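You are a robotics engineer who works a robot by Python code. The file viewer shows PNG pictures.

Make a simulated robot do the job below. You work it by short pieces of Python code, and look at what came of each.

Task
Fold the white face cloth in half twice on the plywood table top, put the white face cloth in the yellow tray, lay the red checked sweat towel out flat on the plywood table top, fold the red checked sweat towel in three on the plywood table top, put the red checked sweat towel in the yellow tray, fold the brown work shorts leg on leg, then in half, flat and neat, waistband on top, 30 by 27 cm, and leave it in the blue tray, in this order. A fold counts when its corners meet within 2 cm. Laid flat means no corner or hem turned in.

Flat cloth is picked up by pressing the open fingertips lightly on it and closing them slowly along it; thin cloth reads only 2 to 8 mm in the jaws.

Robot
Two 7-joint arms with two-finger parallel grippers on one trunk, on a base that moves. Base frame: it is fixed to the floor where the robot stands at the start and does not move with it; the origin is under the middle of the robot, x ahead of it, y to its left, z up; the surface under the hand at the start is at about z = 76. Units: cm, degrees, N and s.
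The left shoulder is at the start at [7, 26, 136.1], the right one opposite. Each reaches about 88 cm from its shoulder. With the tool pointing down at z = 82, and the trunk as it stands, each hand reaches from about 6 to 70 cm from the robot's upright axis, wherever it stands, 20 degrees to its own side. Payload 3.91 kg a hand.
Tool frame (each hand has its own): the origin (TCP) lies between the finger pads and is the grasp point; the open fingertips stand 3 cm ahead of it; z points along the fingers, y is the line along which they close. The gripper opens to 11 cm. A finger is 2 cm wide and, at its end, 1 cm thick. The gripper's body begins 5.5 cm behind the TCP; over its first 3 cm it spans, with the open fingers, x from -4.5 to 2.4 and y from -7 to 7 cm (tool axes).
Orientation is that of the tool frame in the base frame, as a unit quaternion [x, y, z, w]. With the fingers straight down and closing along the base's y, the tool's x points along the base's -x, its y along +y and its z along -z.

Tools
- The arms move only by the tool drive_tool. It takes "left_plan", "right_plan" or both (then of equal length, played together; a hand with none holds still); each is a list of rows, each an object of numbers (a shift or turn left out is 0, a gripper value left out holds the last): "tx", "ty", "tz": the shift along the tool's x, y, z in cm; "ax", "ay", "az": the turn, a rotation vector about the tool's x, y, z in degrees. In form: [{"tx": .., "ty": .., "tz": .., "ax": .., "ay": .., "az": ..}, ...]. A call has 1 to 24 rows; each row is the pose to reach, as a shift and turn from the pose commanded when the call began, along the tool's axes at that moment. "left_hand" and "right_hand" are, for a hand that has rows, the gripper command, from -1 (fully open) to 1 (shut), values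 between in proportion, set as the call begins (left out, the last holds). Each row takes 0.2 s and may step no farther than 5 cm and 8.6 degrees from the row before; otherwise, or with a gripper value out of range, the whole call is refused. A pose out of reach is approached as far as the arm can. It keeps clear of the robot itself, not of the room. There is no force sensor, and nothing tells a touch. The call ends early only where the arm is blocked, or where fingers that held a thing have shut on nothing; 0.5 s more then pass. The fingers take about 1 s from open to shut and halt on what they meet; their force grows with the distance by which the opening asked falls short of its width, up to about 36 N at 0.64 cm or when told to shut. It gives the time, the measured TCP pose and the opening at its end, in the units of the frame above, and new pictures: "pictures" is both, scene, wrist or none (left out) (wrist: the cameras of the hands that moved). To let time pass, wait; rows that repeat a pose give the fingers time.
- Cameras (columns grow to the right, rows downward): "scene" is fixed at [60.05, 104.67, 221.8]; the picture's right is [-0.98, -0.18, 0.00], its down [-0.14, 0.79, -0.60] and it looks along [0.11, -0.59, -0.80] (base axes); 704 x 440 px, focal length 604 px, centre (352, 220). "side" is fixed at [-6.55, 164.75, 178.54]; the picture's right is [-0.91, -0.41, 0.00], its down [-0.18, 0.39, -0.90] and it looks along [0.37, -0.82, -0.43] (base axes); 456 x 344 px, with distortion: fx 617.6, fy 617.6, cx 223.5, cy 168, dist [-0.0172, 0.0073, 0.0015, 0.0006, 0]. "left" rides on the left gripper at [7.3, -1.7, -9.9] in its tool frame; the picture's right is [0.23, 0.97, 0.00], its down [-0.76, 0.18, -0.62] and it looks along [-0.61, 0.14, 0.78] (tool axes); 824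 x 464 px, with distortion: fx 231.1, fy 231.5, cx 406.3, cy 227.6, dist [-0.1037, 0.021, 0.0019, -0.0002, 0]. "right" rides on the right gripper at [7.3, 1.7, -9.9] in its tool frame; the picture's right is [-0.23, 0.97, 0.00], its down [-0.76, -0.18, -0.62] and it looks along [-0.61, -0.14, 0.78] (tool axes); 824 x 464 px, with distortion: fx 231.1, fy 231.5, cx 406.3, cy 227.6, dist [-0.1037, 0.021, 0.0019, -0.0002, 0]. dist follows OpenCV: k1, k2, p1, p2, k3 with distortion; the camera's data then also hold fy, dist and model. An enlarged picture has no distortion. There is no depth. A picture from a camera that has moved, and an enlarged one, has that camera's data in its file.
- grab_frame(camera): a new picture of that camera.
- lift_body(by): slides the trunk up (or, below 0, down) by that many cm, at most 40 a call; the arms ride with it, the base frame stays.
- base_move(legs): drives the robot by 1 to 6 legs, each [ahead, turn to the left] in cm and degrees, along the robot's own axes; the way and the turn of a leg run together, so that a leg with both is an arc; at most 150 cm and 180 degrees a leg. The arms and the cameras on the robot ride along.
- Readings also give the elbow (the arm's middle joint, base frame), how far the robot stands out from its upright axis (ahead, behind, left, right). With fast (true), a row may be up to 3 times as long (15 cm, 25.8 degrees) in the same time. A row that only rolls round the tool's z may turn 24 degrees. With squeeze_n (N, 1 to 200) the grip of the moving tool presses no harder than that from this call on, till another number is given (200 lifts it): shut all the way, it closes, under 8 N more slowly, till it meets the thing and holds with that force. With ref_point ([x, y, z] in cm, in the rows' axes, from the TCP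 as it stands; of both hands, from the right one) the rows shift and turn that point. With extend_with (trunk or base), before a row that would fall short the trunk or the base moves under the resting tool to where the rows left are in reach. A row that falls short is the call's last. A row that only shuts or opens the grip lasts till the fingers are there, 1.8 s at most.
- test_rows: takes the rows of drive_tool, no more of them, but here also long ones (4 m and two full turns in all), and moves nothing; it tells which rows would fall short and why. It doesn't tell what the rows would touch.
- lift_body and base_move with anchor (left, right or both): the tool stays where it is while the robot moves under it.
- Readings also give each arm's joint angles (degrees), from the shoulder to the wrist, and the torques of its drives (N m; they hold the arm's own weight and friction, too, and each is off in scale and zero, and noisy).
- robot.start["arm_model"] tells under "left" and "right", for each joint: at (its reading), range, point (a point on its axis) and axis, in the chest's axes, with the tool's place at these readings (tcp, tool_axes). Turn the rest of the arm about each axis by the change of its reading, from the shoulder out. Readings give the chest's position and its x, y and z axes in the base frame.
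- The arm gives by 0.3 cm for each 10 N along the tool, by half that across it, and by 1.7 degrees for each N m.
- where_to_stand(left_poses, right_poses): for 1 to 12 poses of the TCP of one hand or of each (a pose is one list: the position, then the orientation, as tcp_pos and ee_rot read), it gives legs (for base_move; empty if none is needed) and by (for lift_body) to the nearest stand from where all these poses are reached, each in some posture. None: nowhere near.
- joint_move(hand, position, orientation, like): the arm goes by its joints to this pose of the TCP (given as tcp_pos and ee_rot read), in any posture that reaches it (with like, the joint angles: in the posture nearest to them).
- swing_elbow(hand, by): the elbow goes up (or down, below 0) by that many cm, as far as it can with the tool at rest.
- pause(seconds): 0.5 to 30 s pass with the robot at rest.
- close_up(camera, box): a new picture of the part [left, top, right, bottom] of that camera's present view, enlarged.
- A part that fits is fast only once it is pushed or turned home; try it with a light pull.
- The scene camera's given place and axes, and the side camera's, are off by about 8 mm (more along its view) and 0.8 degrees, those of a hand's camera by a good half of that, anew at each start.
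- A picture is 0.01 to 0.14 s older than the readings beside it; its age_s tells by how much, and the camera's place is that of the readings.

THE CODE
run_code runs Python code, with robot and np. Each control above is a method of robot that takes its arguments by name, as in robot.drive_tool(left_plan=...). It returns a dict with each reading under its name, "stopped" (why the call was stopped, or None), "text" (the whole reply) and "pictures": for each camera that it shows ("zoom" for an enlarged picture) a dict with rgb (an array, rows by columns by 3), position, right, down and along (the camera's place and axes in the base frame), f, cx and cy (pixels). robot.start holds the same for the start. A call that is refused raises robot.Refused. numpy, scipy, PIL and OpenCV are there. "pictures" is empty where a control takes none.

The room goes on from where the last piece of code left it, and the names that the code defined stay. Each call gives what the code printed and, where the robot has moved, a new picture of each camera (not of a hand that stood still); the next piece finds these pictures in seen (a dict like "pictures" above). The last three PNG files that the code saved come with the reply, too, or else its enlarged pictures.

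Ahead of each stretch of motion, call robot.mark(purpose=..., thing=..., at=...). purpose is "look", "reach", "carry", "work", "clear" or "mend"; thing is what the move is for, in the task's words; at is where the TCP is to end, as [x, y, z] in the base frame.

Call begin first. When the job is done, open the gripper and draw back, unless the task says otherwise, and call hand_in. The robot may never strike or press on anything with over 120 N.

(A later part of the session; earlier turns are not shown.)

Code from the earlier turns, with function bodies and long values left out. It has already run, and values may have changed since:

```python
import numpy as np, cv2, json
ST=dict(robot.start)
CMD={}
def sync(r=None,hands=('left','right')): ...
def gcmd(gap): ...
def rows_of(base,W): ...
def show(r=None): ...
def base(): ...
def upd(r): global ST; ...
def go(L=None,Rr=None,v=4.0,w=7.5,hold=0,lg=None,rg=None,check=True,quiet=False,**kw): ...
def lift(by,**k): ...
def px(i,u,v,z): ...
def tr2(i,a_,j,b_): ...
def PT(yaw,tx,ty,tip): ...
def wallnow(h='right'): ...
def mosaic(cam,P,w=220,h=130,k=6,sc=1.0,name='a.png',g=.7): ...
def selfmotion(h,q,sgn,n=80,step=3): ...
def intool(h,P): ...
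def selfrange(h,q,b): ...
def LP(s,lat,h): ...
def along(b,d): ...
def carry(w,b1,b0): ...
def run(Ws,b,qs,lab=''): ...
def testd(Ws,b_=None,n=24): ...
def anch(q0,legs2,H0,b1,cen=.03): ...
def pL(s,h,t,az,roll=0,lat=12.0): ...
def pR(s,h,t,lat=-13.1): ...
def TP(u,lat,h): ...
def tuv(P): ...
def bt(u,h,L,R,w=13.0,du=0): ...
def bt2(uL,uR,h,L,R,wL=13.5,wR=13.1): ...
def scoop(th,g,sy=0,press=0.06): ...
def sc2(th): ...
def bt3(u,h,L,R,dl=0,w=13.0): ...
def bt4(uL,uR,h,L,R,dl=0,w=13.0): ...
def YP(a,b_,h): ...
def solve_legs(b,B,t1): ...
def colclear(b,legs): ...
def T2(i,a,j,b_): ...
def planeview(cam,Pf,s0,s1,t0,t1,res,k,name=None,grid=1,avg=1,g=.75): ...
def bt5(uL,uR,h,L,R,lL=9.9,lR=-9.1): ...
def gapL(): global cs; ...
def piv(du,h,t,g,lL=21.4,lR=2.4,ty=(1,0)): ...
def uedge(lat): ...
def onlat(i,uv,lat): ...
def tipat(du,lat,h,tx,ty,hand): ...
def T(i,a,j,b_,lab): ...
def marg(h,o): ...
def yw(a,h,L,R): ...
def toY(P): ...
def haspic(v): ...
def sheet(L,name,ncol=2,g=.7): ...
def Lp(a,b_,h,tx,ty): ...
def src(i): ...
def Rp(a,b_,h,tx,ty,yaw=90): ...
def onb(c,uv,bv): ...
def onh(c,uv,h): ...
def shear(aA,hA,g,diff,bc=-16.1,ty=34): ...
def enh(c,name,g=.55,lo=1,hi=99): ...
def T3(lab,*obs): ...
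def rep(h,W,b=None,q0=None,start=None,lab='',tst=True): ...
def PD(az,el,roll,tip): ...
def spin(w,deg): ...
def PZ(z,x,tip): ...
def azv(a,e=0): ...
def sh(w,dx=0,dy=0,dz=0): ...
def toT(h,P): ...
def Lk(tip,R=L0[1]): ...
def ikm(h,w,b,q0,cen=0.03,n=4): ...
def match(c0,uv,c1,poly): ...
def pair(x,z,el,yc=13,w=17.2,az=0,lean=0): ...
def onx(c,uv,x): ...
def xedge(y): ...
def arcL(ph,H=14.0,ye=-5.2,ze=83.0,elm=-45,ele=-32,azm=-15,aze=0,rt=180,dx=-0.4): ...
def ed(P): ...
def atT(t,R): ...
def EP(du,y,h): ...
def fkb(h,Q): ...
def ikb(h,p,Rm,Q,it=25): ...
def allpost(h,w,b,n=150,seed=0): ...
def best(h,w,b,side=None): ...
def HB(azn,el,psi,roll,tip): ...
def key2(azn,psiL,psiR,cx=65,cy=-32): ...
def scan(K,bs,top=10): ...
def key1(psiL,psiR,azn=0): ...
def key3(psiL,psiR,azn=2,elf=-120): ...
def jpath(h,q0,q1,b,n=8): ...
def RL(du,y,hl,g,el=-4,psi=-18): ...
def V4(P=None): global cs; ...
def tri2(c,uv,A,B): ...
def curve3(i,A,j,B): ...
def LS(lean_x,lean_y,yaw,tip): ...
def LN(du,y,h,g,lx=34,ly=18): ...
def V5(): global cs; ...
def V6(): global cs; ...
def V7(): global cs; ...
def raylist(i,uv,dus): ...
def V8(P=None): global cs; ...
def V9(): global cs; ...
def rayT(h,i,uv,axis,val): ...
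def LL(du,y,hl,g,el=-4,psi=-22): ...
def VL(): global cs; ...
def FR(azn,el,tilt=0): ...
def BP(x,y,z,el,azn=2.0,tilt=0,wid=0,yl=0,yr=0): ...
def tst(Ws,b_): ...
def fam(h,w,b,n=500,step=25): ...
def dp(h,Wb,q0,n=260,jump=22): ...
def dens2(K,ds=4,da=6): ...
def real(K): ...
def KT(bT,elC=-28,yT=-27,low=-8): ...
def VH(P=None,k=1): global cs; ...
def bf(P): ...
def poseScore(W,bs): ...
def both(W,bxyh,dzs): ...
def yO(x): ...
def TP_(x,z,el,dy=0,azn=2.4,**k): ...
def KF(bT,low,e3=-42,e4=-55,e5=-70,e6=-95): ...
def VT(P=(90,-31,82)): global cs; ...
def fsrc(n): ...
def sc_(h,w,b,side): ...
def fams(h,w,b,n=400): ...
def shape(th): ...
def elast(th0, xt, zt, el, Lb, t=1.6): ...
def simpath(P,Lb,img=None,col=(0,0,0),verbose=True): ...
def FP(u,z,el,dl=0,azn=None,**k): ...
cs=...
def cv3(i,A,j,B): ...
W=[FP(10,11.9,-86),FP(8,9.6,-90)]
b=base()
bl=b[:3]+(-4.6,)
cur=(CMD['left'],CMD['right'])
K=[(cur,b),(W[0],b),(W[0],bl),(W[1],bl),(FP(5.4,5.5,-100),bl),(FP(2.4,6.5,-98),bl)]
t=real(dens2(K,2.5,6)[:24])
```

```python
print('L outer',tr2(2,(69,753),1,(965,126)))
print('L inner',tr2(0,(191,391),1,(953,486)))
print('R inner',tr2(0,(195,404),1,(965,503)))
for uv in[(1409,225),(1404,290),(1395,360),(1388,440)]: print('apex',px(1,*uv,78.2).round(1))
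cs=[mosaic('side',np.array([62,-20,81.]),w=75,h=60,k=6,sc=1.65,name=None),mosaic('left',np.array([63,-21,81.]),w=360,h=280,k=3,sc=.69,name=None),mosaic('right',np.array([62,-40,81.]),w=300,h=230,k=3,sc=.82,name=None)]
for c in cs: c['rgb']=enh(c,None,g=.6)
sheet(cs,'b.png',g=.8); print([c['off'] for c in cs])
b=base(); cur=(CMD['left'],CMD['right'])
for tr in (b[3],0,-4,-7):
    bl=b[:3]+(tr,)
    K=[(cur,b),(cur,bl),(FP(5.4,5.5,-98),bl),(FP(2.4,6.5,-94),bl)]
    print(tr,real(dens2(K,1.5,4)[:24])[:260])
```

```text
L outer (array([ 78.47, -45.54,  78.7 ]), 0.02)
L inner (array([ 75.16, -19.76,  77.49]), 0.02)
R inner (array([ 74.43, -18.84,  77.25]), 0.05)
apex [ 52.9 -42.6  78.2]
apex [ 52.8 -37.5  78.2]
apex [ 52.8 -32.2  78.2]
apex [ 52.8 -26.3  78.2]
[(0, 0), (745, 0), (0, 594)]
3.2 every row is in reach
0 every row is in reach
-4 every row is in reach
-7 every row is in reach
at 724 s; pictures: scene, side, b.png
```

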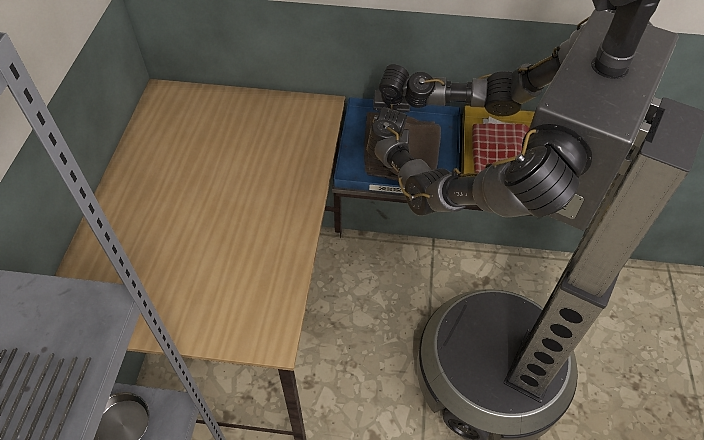

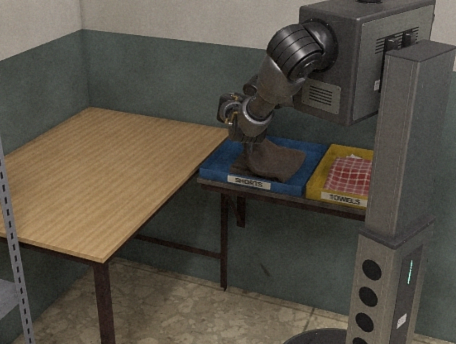

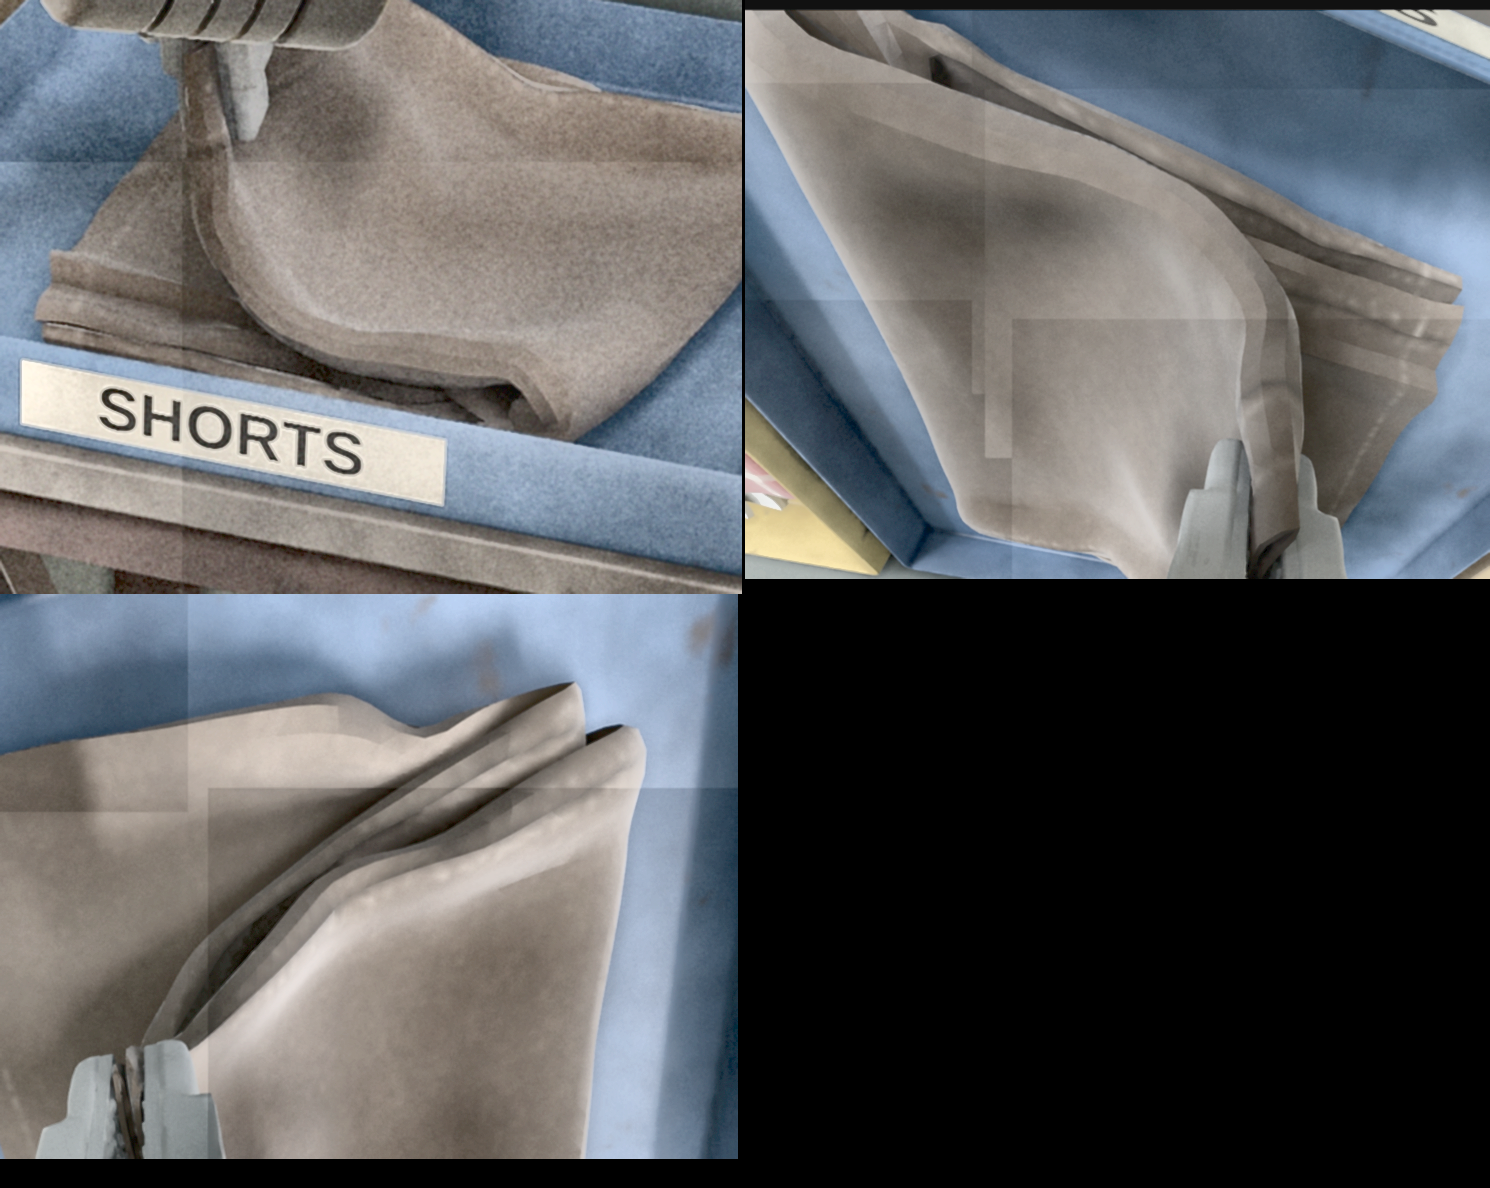

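```python
cv3(1,[(1280,470),(1278,400),(1280,330),(1250,260),(1200,205),(1110,150),(1000,110),(900,72),(820,45)],0,[(197,50),(203,150),(218,240),(260,300),(320,345),(400,360),(470,365),(520,365),(545,395),(568,425)])
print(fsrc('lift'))
for eF in (-98,-104):
  for tr in (b[3],-2):
    K=[(cur,b),(cur,b[:3]+(tr,)),(FP(5.4,5.5,eF),b[:3]+(tr,)),(FP(2.4,6.0,eF+4),b[:3]+(tr,))]
    print(eF,tr,real(dens2(K,1.5,4)[:24])[:260])
    run([cur]+[k[0] for k in K[2:]],b[:3]+(tr,),[np.array(ST['left_joint angles']),np.array(ST['right_joint angles'])])
```

```text
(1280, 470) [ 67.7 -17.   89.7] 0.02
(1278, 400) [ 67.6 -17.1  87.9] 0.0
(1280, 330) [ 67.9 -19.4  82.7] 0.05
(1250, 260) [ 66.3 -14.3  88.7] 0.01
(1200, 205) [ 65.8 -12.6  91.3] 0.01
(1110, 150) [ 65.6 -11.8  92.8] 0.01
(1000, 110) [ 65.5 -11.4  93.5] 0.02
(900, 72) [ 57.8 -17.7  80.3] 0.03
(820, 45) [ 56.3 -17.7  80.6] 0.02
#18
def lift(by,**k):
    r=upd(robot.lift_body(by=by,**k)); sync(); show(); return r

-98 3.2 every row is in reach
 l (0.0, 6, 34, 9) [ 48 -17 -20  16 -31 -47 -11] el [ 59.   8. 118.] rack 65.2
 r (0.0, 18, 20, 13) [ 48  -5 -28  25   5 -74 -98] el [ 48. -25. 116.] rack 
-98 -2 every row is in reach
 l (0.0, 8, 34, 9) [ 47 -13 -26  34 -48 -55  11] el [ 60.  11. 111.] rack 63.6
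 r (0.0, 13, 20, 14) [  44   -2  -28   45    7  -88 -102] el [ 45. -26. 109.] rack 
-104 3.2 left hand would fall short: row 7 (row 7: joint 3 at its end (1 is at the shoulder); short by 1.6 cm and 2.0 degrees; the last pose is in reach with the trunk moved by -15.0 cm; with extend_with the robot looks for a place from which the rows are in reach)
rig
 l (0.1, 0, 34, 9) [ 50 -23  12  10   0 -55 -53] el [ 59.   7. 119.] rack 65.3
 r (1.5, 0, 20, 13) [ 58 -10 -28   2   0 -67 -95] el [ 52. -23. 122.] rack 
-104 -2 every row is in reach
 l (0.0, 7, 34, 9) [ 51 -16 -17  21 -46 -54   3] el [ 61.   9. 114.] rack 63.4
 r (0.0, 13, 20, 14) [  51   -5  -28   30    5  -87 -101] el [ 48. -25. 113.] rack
at 724 s; pictures: scene, side
```

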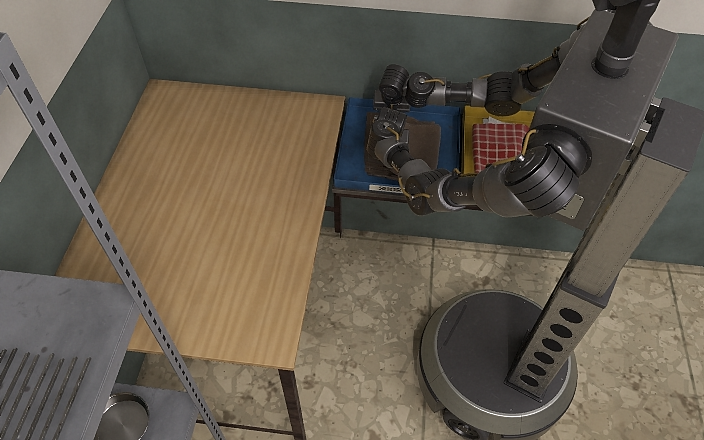

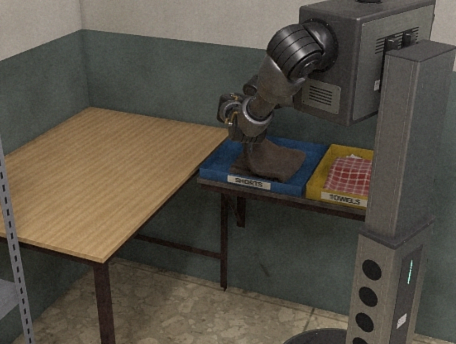

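```python
def ony(i,u,v,y):
    c=cs[i]; A=px(i,u,v,70.); B=px(i,u,v,90.); t=(y-A[1])/(B[1]-A[1]); return A+(B-A)*t
E_=[ony(0,u,v,y) for (u,v),y in zip([(197,50),(203,150),(218,240),(260,300),(320,345),(400,360),(470,365),(520,365),(545,395),(568,425)],[-17.1,-17.2,-17.6,-18,-18.2,-18.2,-17.9,-17.7,-17.7,-17.7])]
print(np.round(E_,1))
ccw=CMD['left'][0]+CMD['left'][1].apply([2.3,0,-2.45]); cow=CMD['right'][0]+CMD['right'][1].apply([1.55,0,1.35]); print('CC',ccw.round(1),'CO',cow.round(1))
E_=np.array([ccw]+E_[1:7]); Ls=np.linalg.norm(np.diff(E_,axis=0),axis=1).sum(); print(Ls,'lands',E_[-1][0]+Ls)
```

```text
[[ 67.8 -17.1  90.8]
 [ 67.5 -17.2  86.9]
 [ 67.  -17.6  83.3]
 [ 65.5 -18.   81. ]
 [ 63.2 -18.2  79.6]
 [ 60.1 -18.2  79.7]
 [ 57.4 -17.9  80.2]
 [ 55.5 -17.7  80.7]
 [ 54.5 -17.7  79.8]
 [ 53.6 -17.7  78.8]]
CC [ 68.  -17.5  90.4] CO [ 69.5 -36.5  89. ]
18.541543597968463 lands 75.93208412460916
at 724 s; pictures: none, as the robot has not moved
```

```python
WF=FP(5.4,5.5,-100)
robot.mark(purpose='work',thing='brown work shorts',at=[float(x) for x in WF[1][0]])
r=lift(-6,anchor='both'); print(r['text'][:200])
t=testd([WF,FP(2.7,5.9,-97)]); print(t[:200])
if 'short' not in t:
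    go([WF[0]],[WF[1]],v=0.8,w=3)
print(wallnow())
VT((70,-31,79))
```

```text
l tip [ 68.39 -21.69  86.21] err [0. 0. 0.] [0. 0. 0.] gap 0.57 q [ 35 -14 -27  58 -52 -68  20] el [54.7, 12.3, 107.8]
r tip [ 69.44 -35.54  86.99] err [0. 0. 0.] [0. 0. 0.] gap 0.63 q [  33    6  -30   72   14  -99 -106] el [38.1, -28.7, 105.5]
t 724.9 base (20.7, 8.5, -21.1, -0.2) stopped None
time: 724.9
left_tcp_pos: [68.29, -20.55, 88.98]
left_ee_rot: [0.666, 0.721, -0.131, 0.143]
left_finger_gap: 0.57
left_joint angles: [35.4, -13.5, -27.4, 57.9, -52.5, -67.6, 19.7]
left_joint torques: 
every row is in reach
l tip [ 70.86 -21.48  82.07] err [-0.01 -0.01 -0.05] [ 0.2  0.1 -0.1] gap 0.57 q [ 46 -16 -20  27 -46 -54   6] el [58.7, 9.7, 112.9]
r tip [ 72.06 -35.32  82.75] err [-0.01 -0.02 -0.12] [ 0.1  0.3 -0.1] gap 0.63 q [  44   -2  -30   40    9  -90 -104] el [45.1, -25.7, 110.6]
t 726.8 base (20.8, 8.5, -21.1, -0.2) stopped None
20.1
at 727 s; pictures: scene, right, left, side, a.png
```

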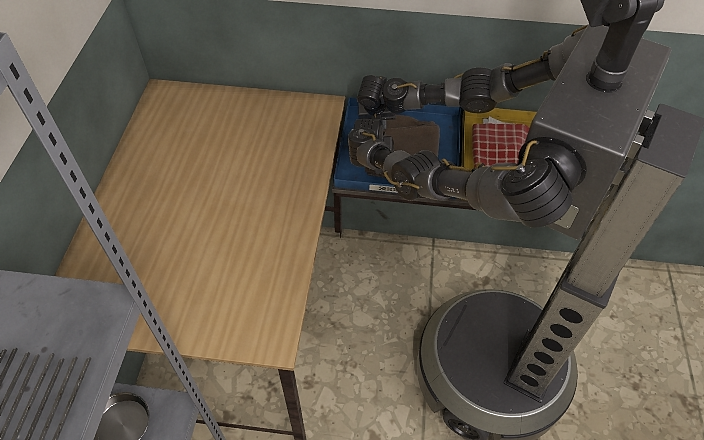

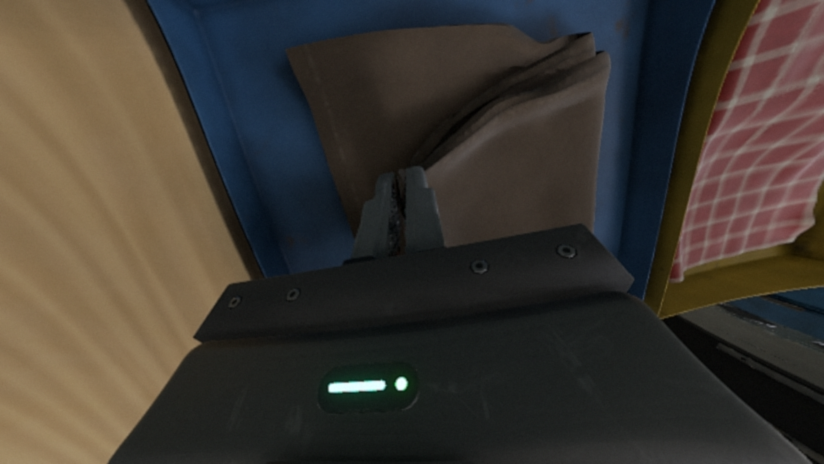

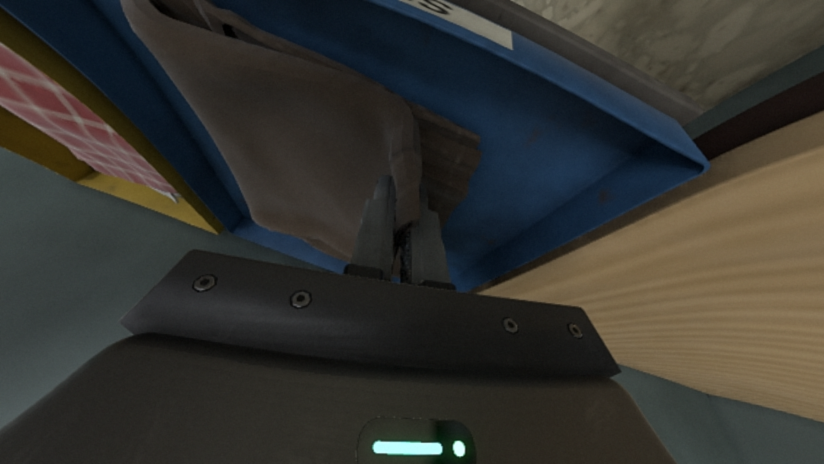

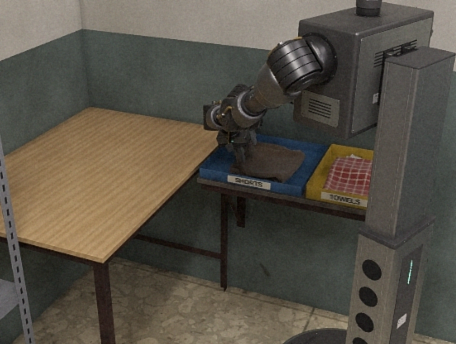

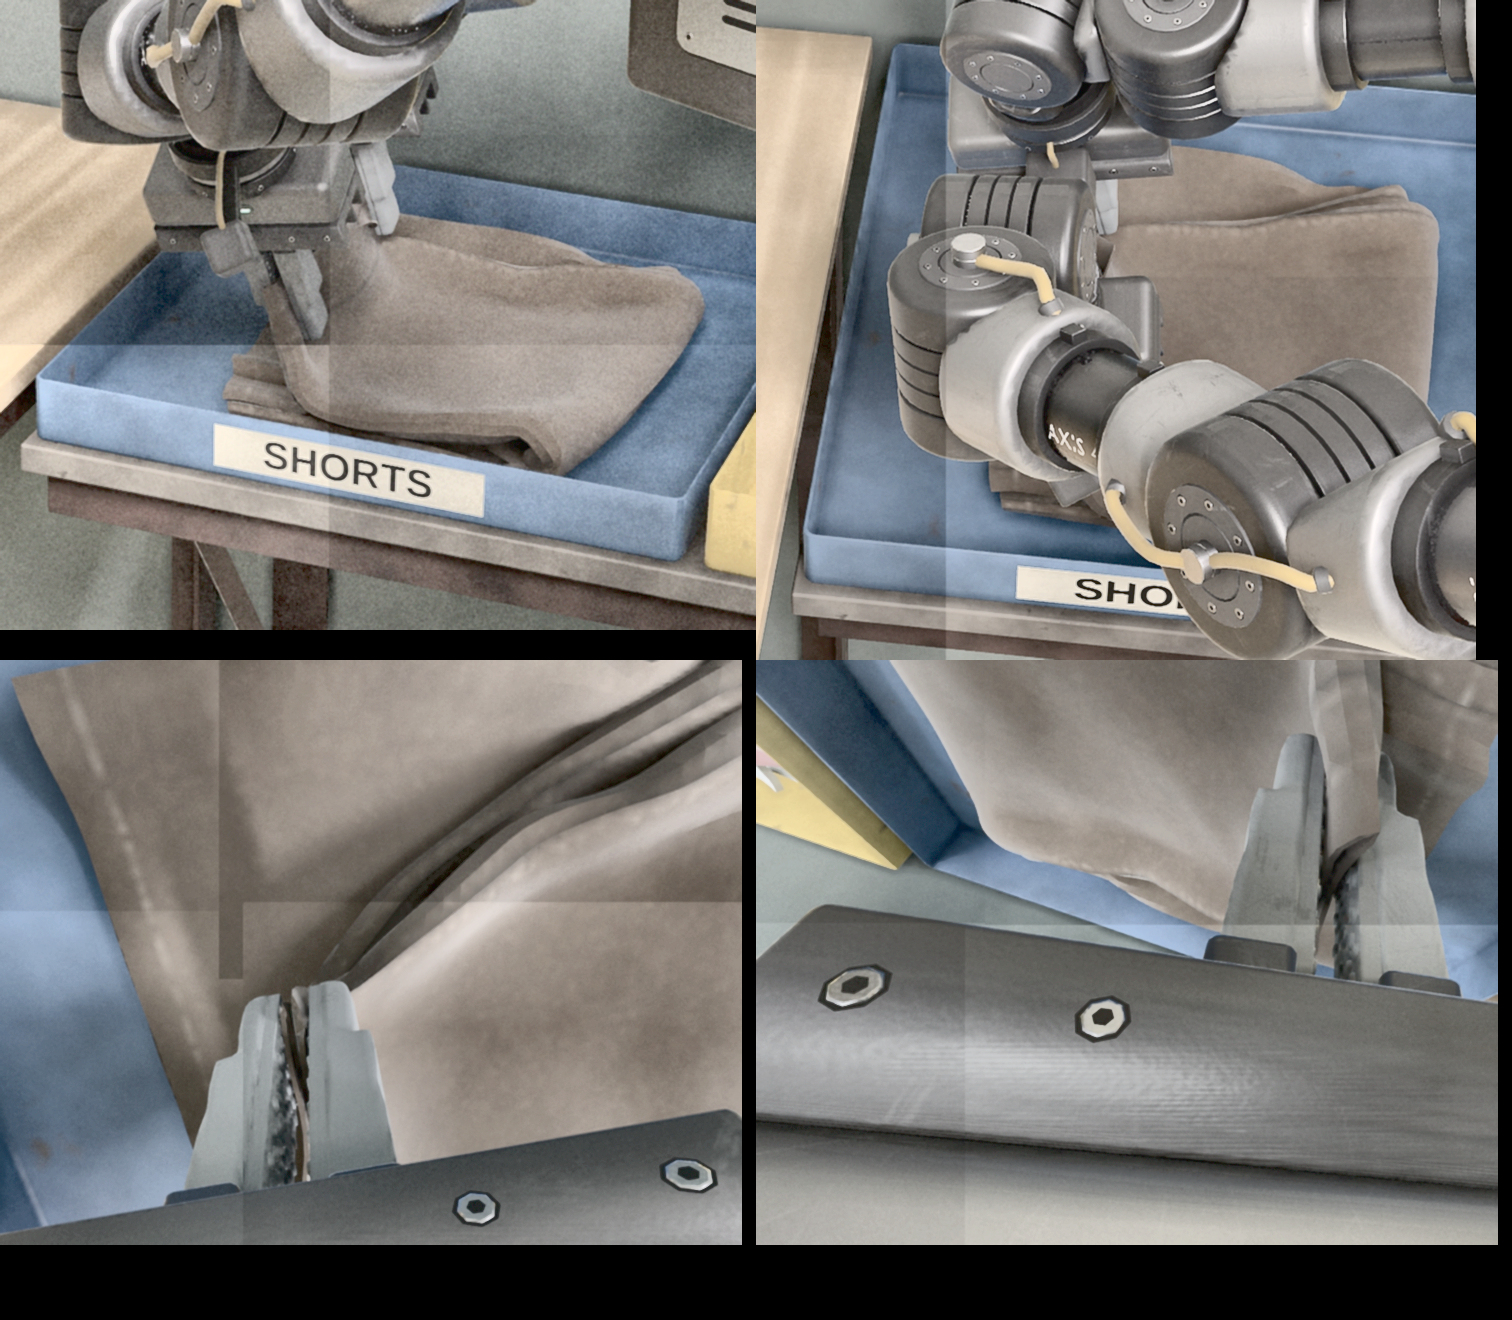

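```python
print('L inner',tr2(0,(223,396),1,(990,488)),'R inner',tr2(0,(226,409),1,(1002,505)))
print('hem by right cam',[px(2,u,v,z).round(1) for u,v,z in[(12,678,78.6),(80,830,77.4),(130,970,77.2),(190,1140,77.2)]])
for uv in[(1438,230),(1436,300),(1428,390)]: print('apex',px(1,*uv,78.2).round(1))
ccw=CMD['left'][0]+CMD['left'][1].apply([2.3,0,-2.45]); cow=CMD['right'][0]+CMD['right'][1].apply([1.55,0,1.35]); print('CC',ccw.round(1),'CO',cow.round(1))
cs=[mosaic('side',np.array([66,-20,81.]),w=75,h=60,k=6,sc=1.65,name=None),mosaic('side',np.array([69,-37,81.]),w=50,h=40,k=6,sc=2.4,name=None),mosaic('scene',np.array([68,-37,81.]),w=50,h=40,k=6,sc=2.4,name=None),mosaic('left',np.array([69,-19,81.]),w=240,h=200,k=3,sc=1,name=None)]
for c in cs: c['rgb']=enh(c,None,g=.6)
sheet(cs,'b.png',g=.8); print([c['off'] for c in cs])
```

```text
L inner (array([ 75.18, -19.94,  77.48]), 0.01) R inner (array([ 74.46, -18.97,  77.27]), 0.09)
hem by right cam [array([ 78.4, -45.6,  78.6]), array([ 78. , -41.9,  77.4]), array([ 77.6, -37.4,  77.2]), array([ 76.9, -30.6,  77.2])]
apex [ 53.3 -42.5  78.2]
apex [ 53.  -37.   78.2]
apex [ 52.9 -30.3  78.2]
CC [ 71.3 -17.3  86.2] CO [ 72.5 -36.2  84.9]
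[(0, 0), (742, 0), (0, 600), (742, 600)]
at 727 s; pictures: b.png
```

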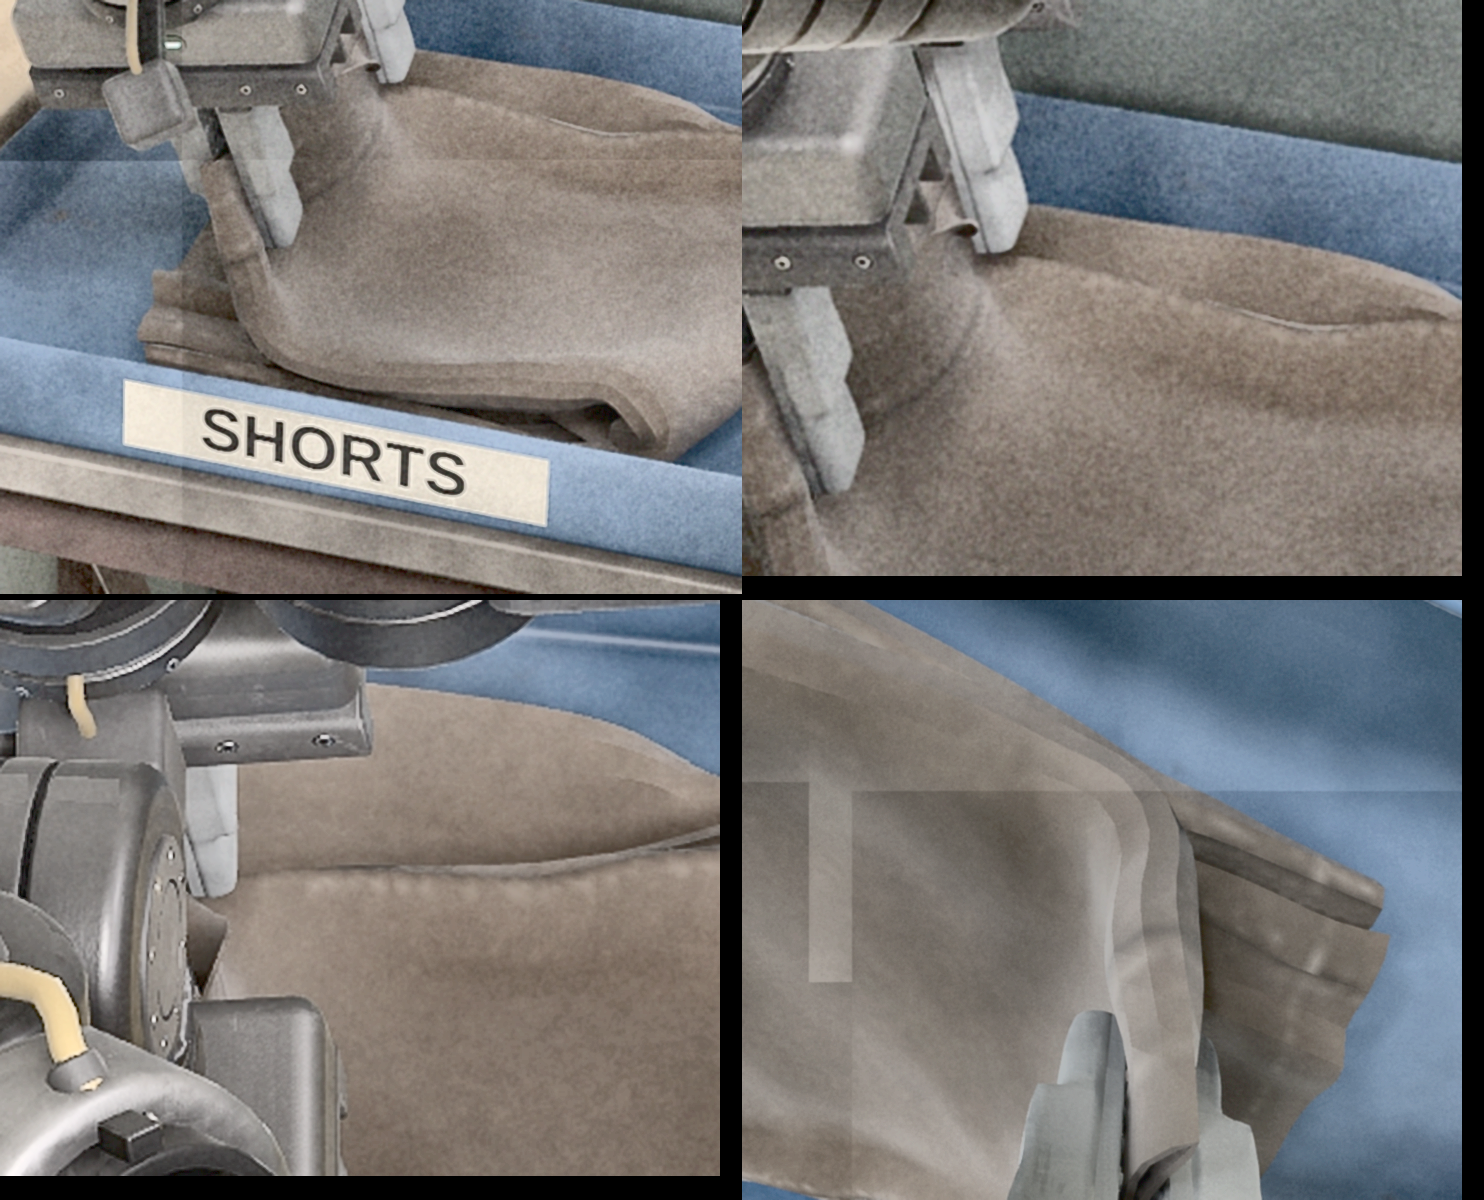

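```python
R1=FP(2.6,5.9,-99); R2=FP(2.2,8.5,-95); R3=FP(4,15,-86)
t=testd([R1,R2,R3]); print(t[:200]); assert 'short' not in t
robot.mark(purpose='clear',thing='brown work shorts',at=[float(x) for x in R3[1][0]])
Ws=[WF]+[FP(5.4-2.8*s,5.5+0.4*s,-100+s) for s in(.3,.65,1,1)]+[FP(2.4,6.8,-97.5),R2,FP(2.8,11,-91.5),FP(3.5,13.3,-88),R3]
r=upd(robot.drive_tool(left_plan=rows_of(CMD['left'],[w[0] for w in Ws]),right_plan=rows_of(CMD['right'],[w[1] for w in Ws]),left_hand=gcmd(7.0),right_hand=gcmd(7.0),squeeze_n=200))
if r['stopped']: sync()
else: CMD['left'],CMD['right']=R3
show(); print(wallnow())
VT((68,-31,79))
```

```text
every row is in reach
l tip [ 72.37 -21.43  91.56] err [ 0.02 -0.08 -0.05] [ 0.1  0.3 -0.1] gap 6.95 q [ 41 -14 -23  58 -62 -72  26] el [57.4, 11.3, 110.4]
r tip [ 73.37 -35.16  92.29] err [-0.02  0.03 -0.08] [0.2 0.3 0. ] gap 7.01 q [  38    4  -28   73   10 -101 -104] el [41.0, -28.6, 107.6]
t 730.7 base (20.8, 8.5, -21.1, -0.2) stopped None
20.0
at 731 s; pictures: scene, right, left, side, a.png
```

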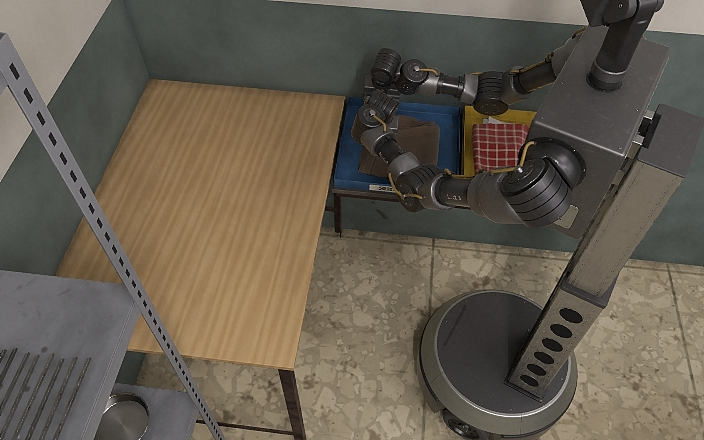

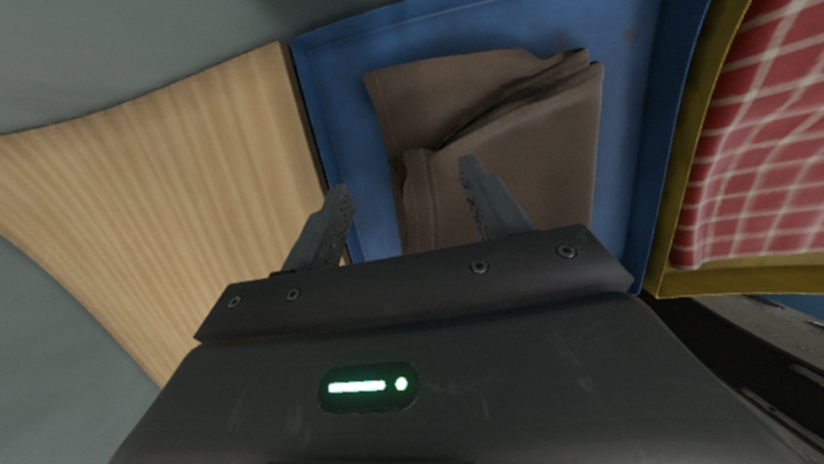

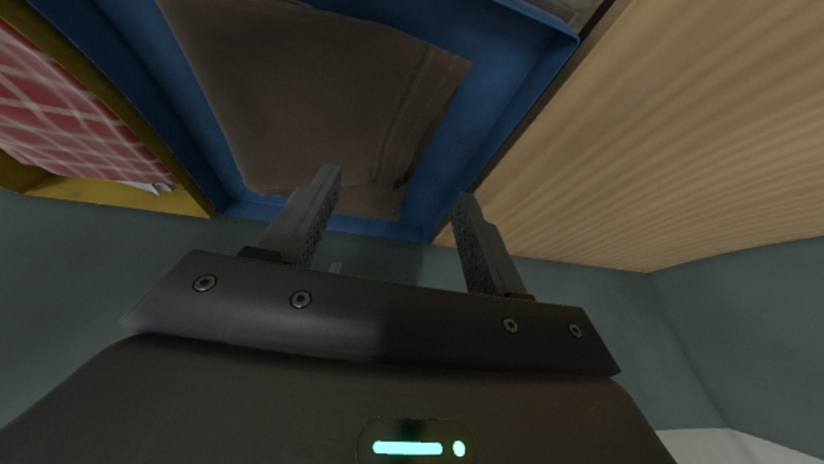

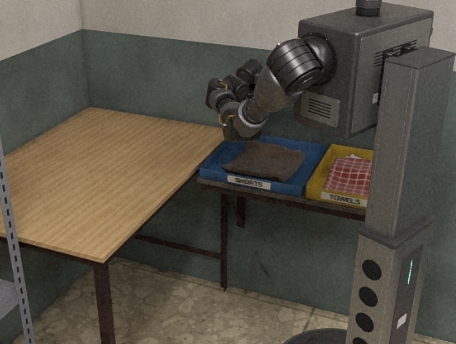

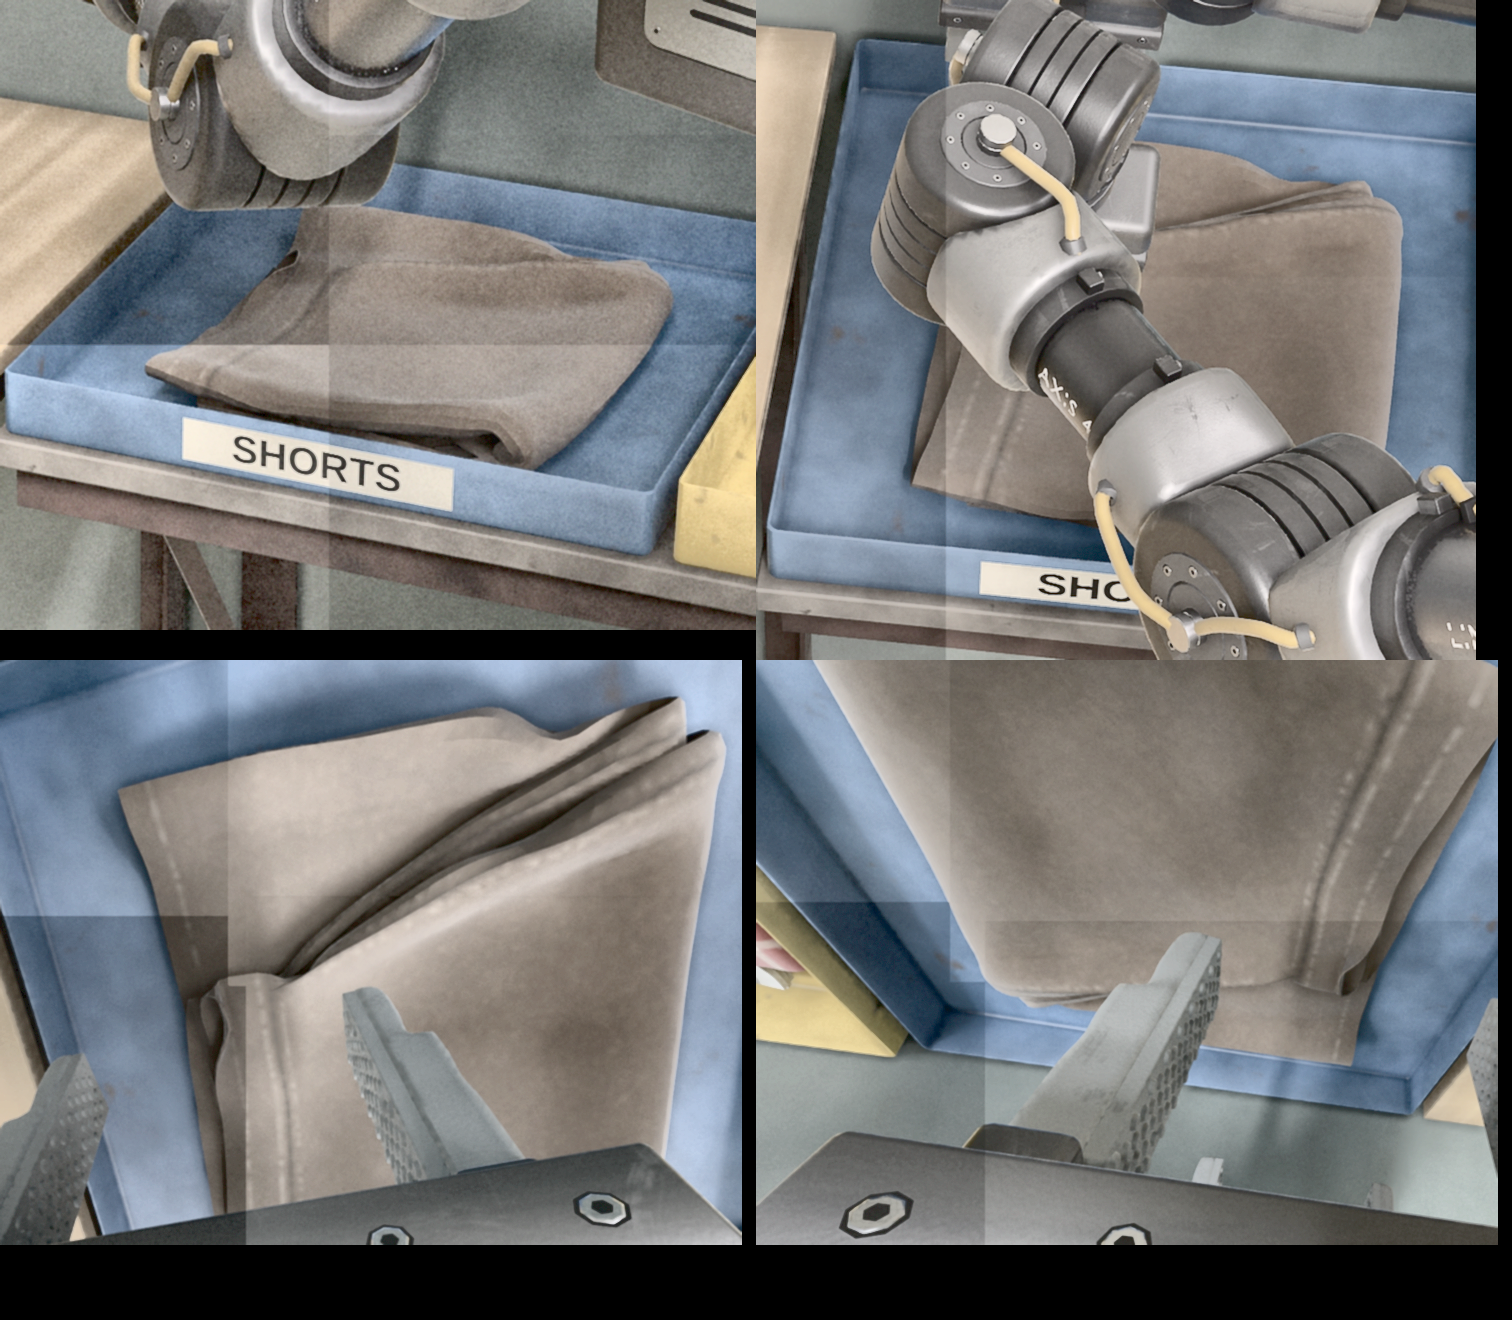

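```python
print('CC',tr2(0,(145,368),1,(912,485)))
for uv in[(1402,230),(1397,300),(1388,440)]: print('apex',px(1,*uv,78.2).round(1))
cs=[mosaic('side',np.array([74,-19,79.]),w=44,h=33,k=6,sc=2.8,name=None),mosaic('scene',np.array([74,-21,79.]),w=44,h=33,k=6,sc=2.8,name=None),mosaic('left',np.array([75,-21,79.]),w=160,h=120,k=5,sc=.92,name=None),mosaic('right',np.array([76,-36,79.]),w=120,h=90,k=6,sc=1.02,name=None),mosaic('side',np.array([76,-36,79.]),w=44,h=33,k=6,sc=2.8,name=None),mosaic('left',np.array([76,-35,79.]),w=90,h=68,k=6,sc=1.36,name=None)]
for c in cs: c['rgb']=enh(c,None,g=.6)
sheet(cs,'b.png',g=.8); print([c['off'] for c in cs])
```

```text
CC (array([ 77.1 , -17.66,  79.53]), 0.03)
apex [ 53.3 -42.1  78.2]
apex [ 53.1 -36.7  78.2]
apex [ 52.8 -26.3  78.2]
[(0, 0), (739, 0), (0, 554), (739, 554), (0, 1108), (739, 1108)]
at 731 s; pictures: b.png
```

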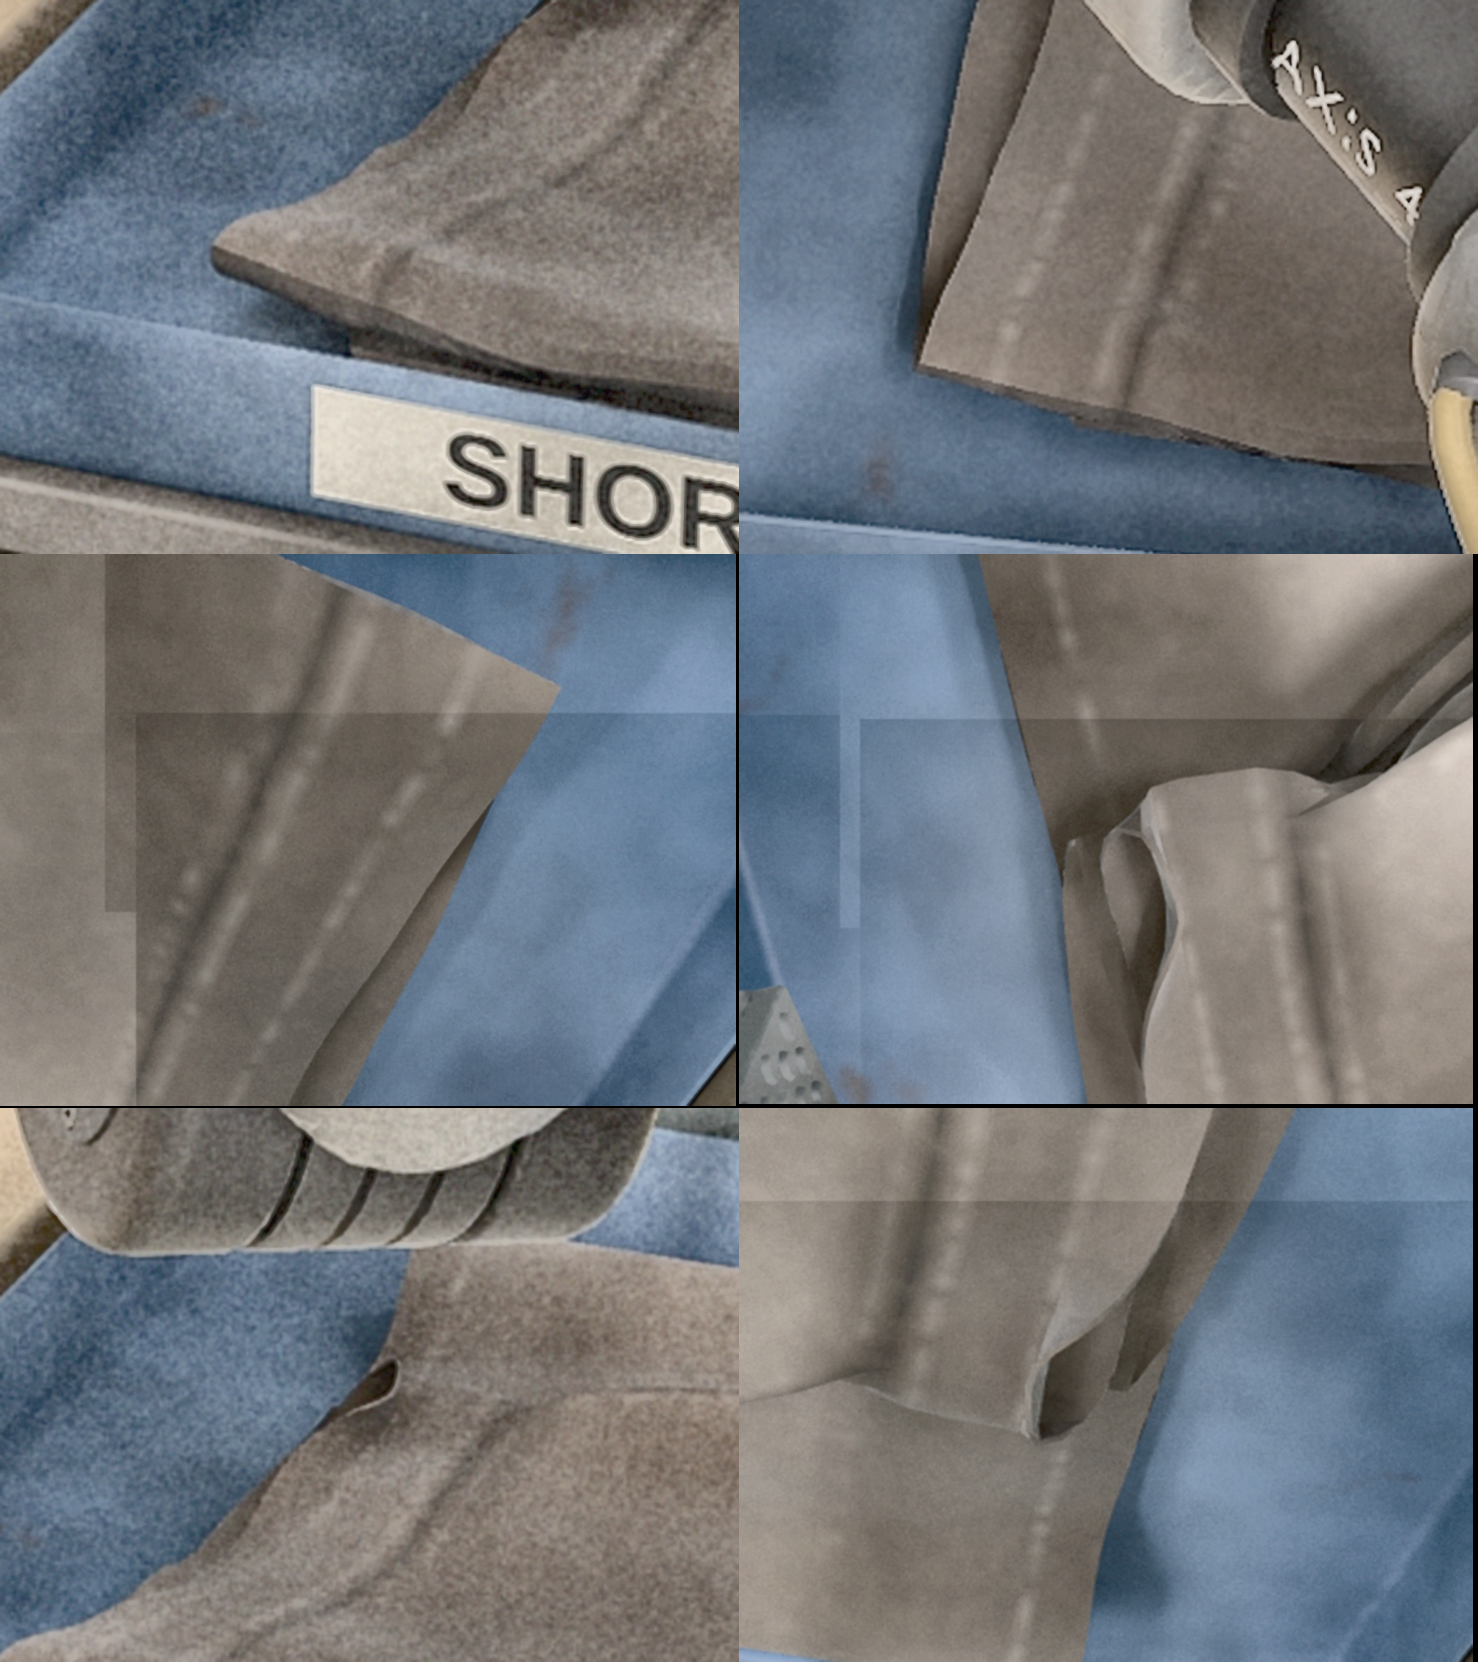

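```python
print('CC',tr2(1,(920,366),2,(560,686)),tr2(0,(213,255),2,(560,686)))
print('CO top',tr2(3,(1148,797),5,(1037,1438)),tr2(3,(1148,797),4,(395,1362)))
print('CO low',tr2(3,(1070,842),5,(1130,1388)))
print('hem',[px(3,u,v,77.25).round(1) for u,v in[(980,560),(1020,720),(1055,850)]])
print('R inner',px(0,348,347,77.2).round(1),px(1,1068,420,77.2).round(1))
print('band low edge',[px(1,u,v,78.2).round(1) for u,v in[(975,0),(945,140),(925,280)]],'top edge',[px(1,u,v,79.0).round(1) for u,v in[(1055,0),(1000,150),(950,290)]])
print([px(3,u,v,77.9).round(1) for u,v in[(1063,880),(1072,1000),(1087,1100)]],[px(2,u,v,78.2).round(1) for u,v in[(492,800),(420,950),(345,1100)]])
```

```text
CC (array([ 77.02, -17.61,  79.63]), 0.06) (array([ 77.05, -17.62,  79.5 ]), 0.04)
CO top (array([ 75.12, -36.47,  79.25]), 0.04) (array([ 75.28, -36.41,  79.5 ]), 0.25)
CO low (array([ 76.77, -35.81,  78.26]), 0.11)
hem [array([ 77.9, -41.1,  77.2]), array([ 77.7, -38.2,  77.2]), array([ 77.4, -35.6,  77.2])]
R inner [ 74.5 -19.   77.2] [ 74.4 -18.9  77.2]
band low edge [array([ 77.7, -28.3,  78.2]), array([ 77.7, -24.6,  78.2]), array([ 77.5, -21. ,  78.2])] top edge [array([ 76.1, -27.8,  79. ]), array([ 76.5, -23.8,  79. ]), array([ 76.9, -20.2,  79. ])]
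[array([ 77.2, -35.1,  77.9]), array([ 77.5, -32.7,  77.9]), array([ 77.5, -30.5,  77.9])] [array([ 77.3, -20.1,  78.2]), array([ 77.3, -23.4,  78.2]), array([ 77.3, -27.7,  78.2])]
at 731 s; pictures: none, as the robot has not moved
```

```python
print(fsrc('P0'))
b=base()
for yaw in (0,):
  for tx in (0,-10):
    Wr=[PT(yaw,tx,0,[73.9,-35.9,83]),PT(yaw,tx,0,[73.9,-35.9,78.2]),PT(yaw,tx,0,[75.5,-35.2,78.8])]
    print(Wr[0][1].as_matrix().round(2)); rep('right',Wr,lab=str((yaw,tx)))
print(CMD['left'][1].as_matrix().round(2),CMD['right'][1].as_matrix().round(2))
for tip in ([62,6,102],[58,12,100],[55,20,100]):
  for yaw in(-20,-60):
    rep('left',[(CMD['left'][0]+[-2,8,5],CMD['left'][1]),PT(yaw,-10,10,tip)],lab=str((tip,yaw)))
```

```text
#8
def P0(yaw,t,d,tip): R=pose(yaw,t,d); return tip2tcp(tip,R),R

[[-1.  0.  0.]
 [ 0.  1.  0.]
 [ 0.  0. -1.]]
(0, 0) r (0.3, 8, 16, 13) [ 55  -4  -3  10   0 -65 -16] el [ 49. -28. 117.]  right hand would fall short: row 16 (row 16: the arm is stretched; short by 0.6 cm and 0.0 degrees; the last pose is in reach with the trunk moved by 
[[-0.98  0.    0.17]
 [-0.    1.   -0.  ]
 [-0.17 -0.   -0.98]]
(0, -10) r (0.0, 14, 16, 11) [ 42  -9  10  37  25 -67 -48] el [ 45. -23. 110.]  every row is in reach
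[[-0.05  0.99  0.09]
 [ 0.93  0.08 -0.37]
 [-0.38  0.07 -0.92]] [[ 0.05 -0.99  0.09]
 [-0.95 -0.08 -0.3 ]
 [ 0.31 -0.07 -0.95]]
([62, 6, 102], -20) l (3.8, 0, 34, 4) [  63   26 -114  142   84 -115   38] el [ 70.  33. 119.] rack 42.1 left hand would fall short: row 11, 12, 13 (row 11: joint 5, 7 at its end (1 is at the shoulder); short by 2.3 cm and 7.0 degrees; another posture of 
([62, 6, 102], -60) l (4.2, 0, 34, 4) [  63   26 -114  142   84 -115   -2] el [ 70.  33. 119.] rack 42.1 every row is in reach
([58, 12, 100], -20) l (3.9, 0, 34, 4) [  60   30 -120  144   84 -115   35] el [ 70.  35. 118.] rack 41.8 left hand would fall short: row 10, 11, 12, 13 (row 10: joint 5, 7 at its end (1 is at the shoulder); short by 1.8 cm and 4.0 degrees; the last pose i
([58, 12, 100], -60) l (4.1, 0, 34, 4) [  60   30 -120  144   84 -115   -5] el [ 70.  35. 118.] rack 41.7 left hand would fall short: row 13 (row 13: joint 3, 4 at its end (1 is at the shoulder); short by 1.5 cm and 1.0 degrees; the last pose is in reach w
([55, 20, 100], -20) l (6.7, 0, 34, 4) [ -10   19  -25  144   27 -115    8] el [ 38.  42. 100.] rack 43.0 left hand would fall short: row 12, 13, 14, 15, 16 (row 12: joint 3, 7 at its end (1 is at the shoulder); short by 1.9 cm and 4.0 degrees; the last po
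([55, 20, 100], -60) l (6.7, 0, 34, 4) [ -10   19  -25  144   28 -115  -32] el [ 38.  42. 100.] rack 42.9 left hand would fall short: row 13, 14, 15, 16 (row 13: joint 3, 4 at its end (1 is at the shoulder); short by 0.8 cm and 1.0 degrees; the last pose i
at 731 s; pictures: scene, side
```

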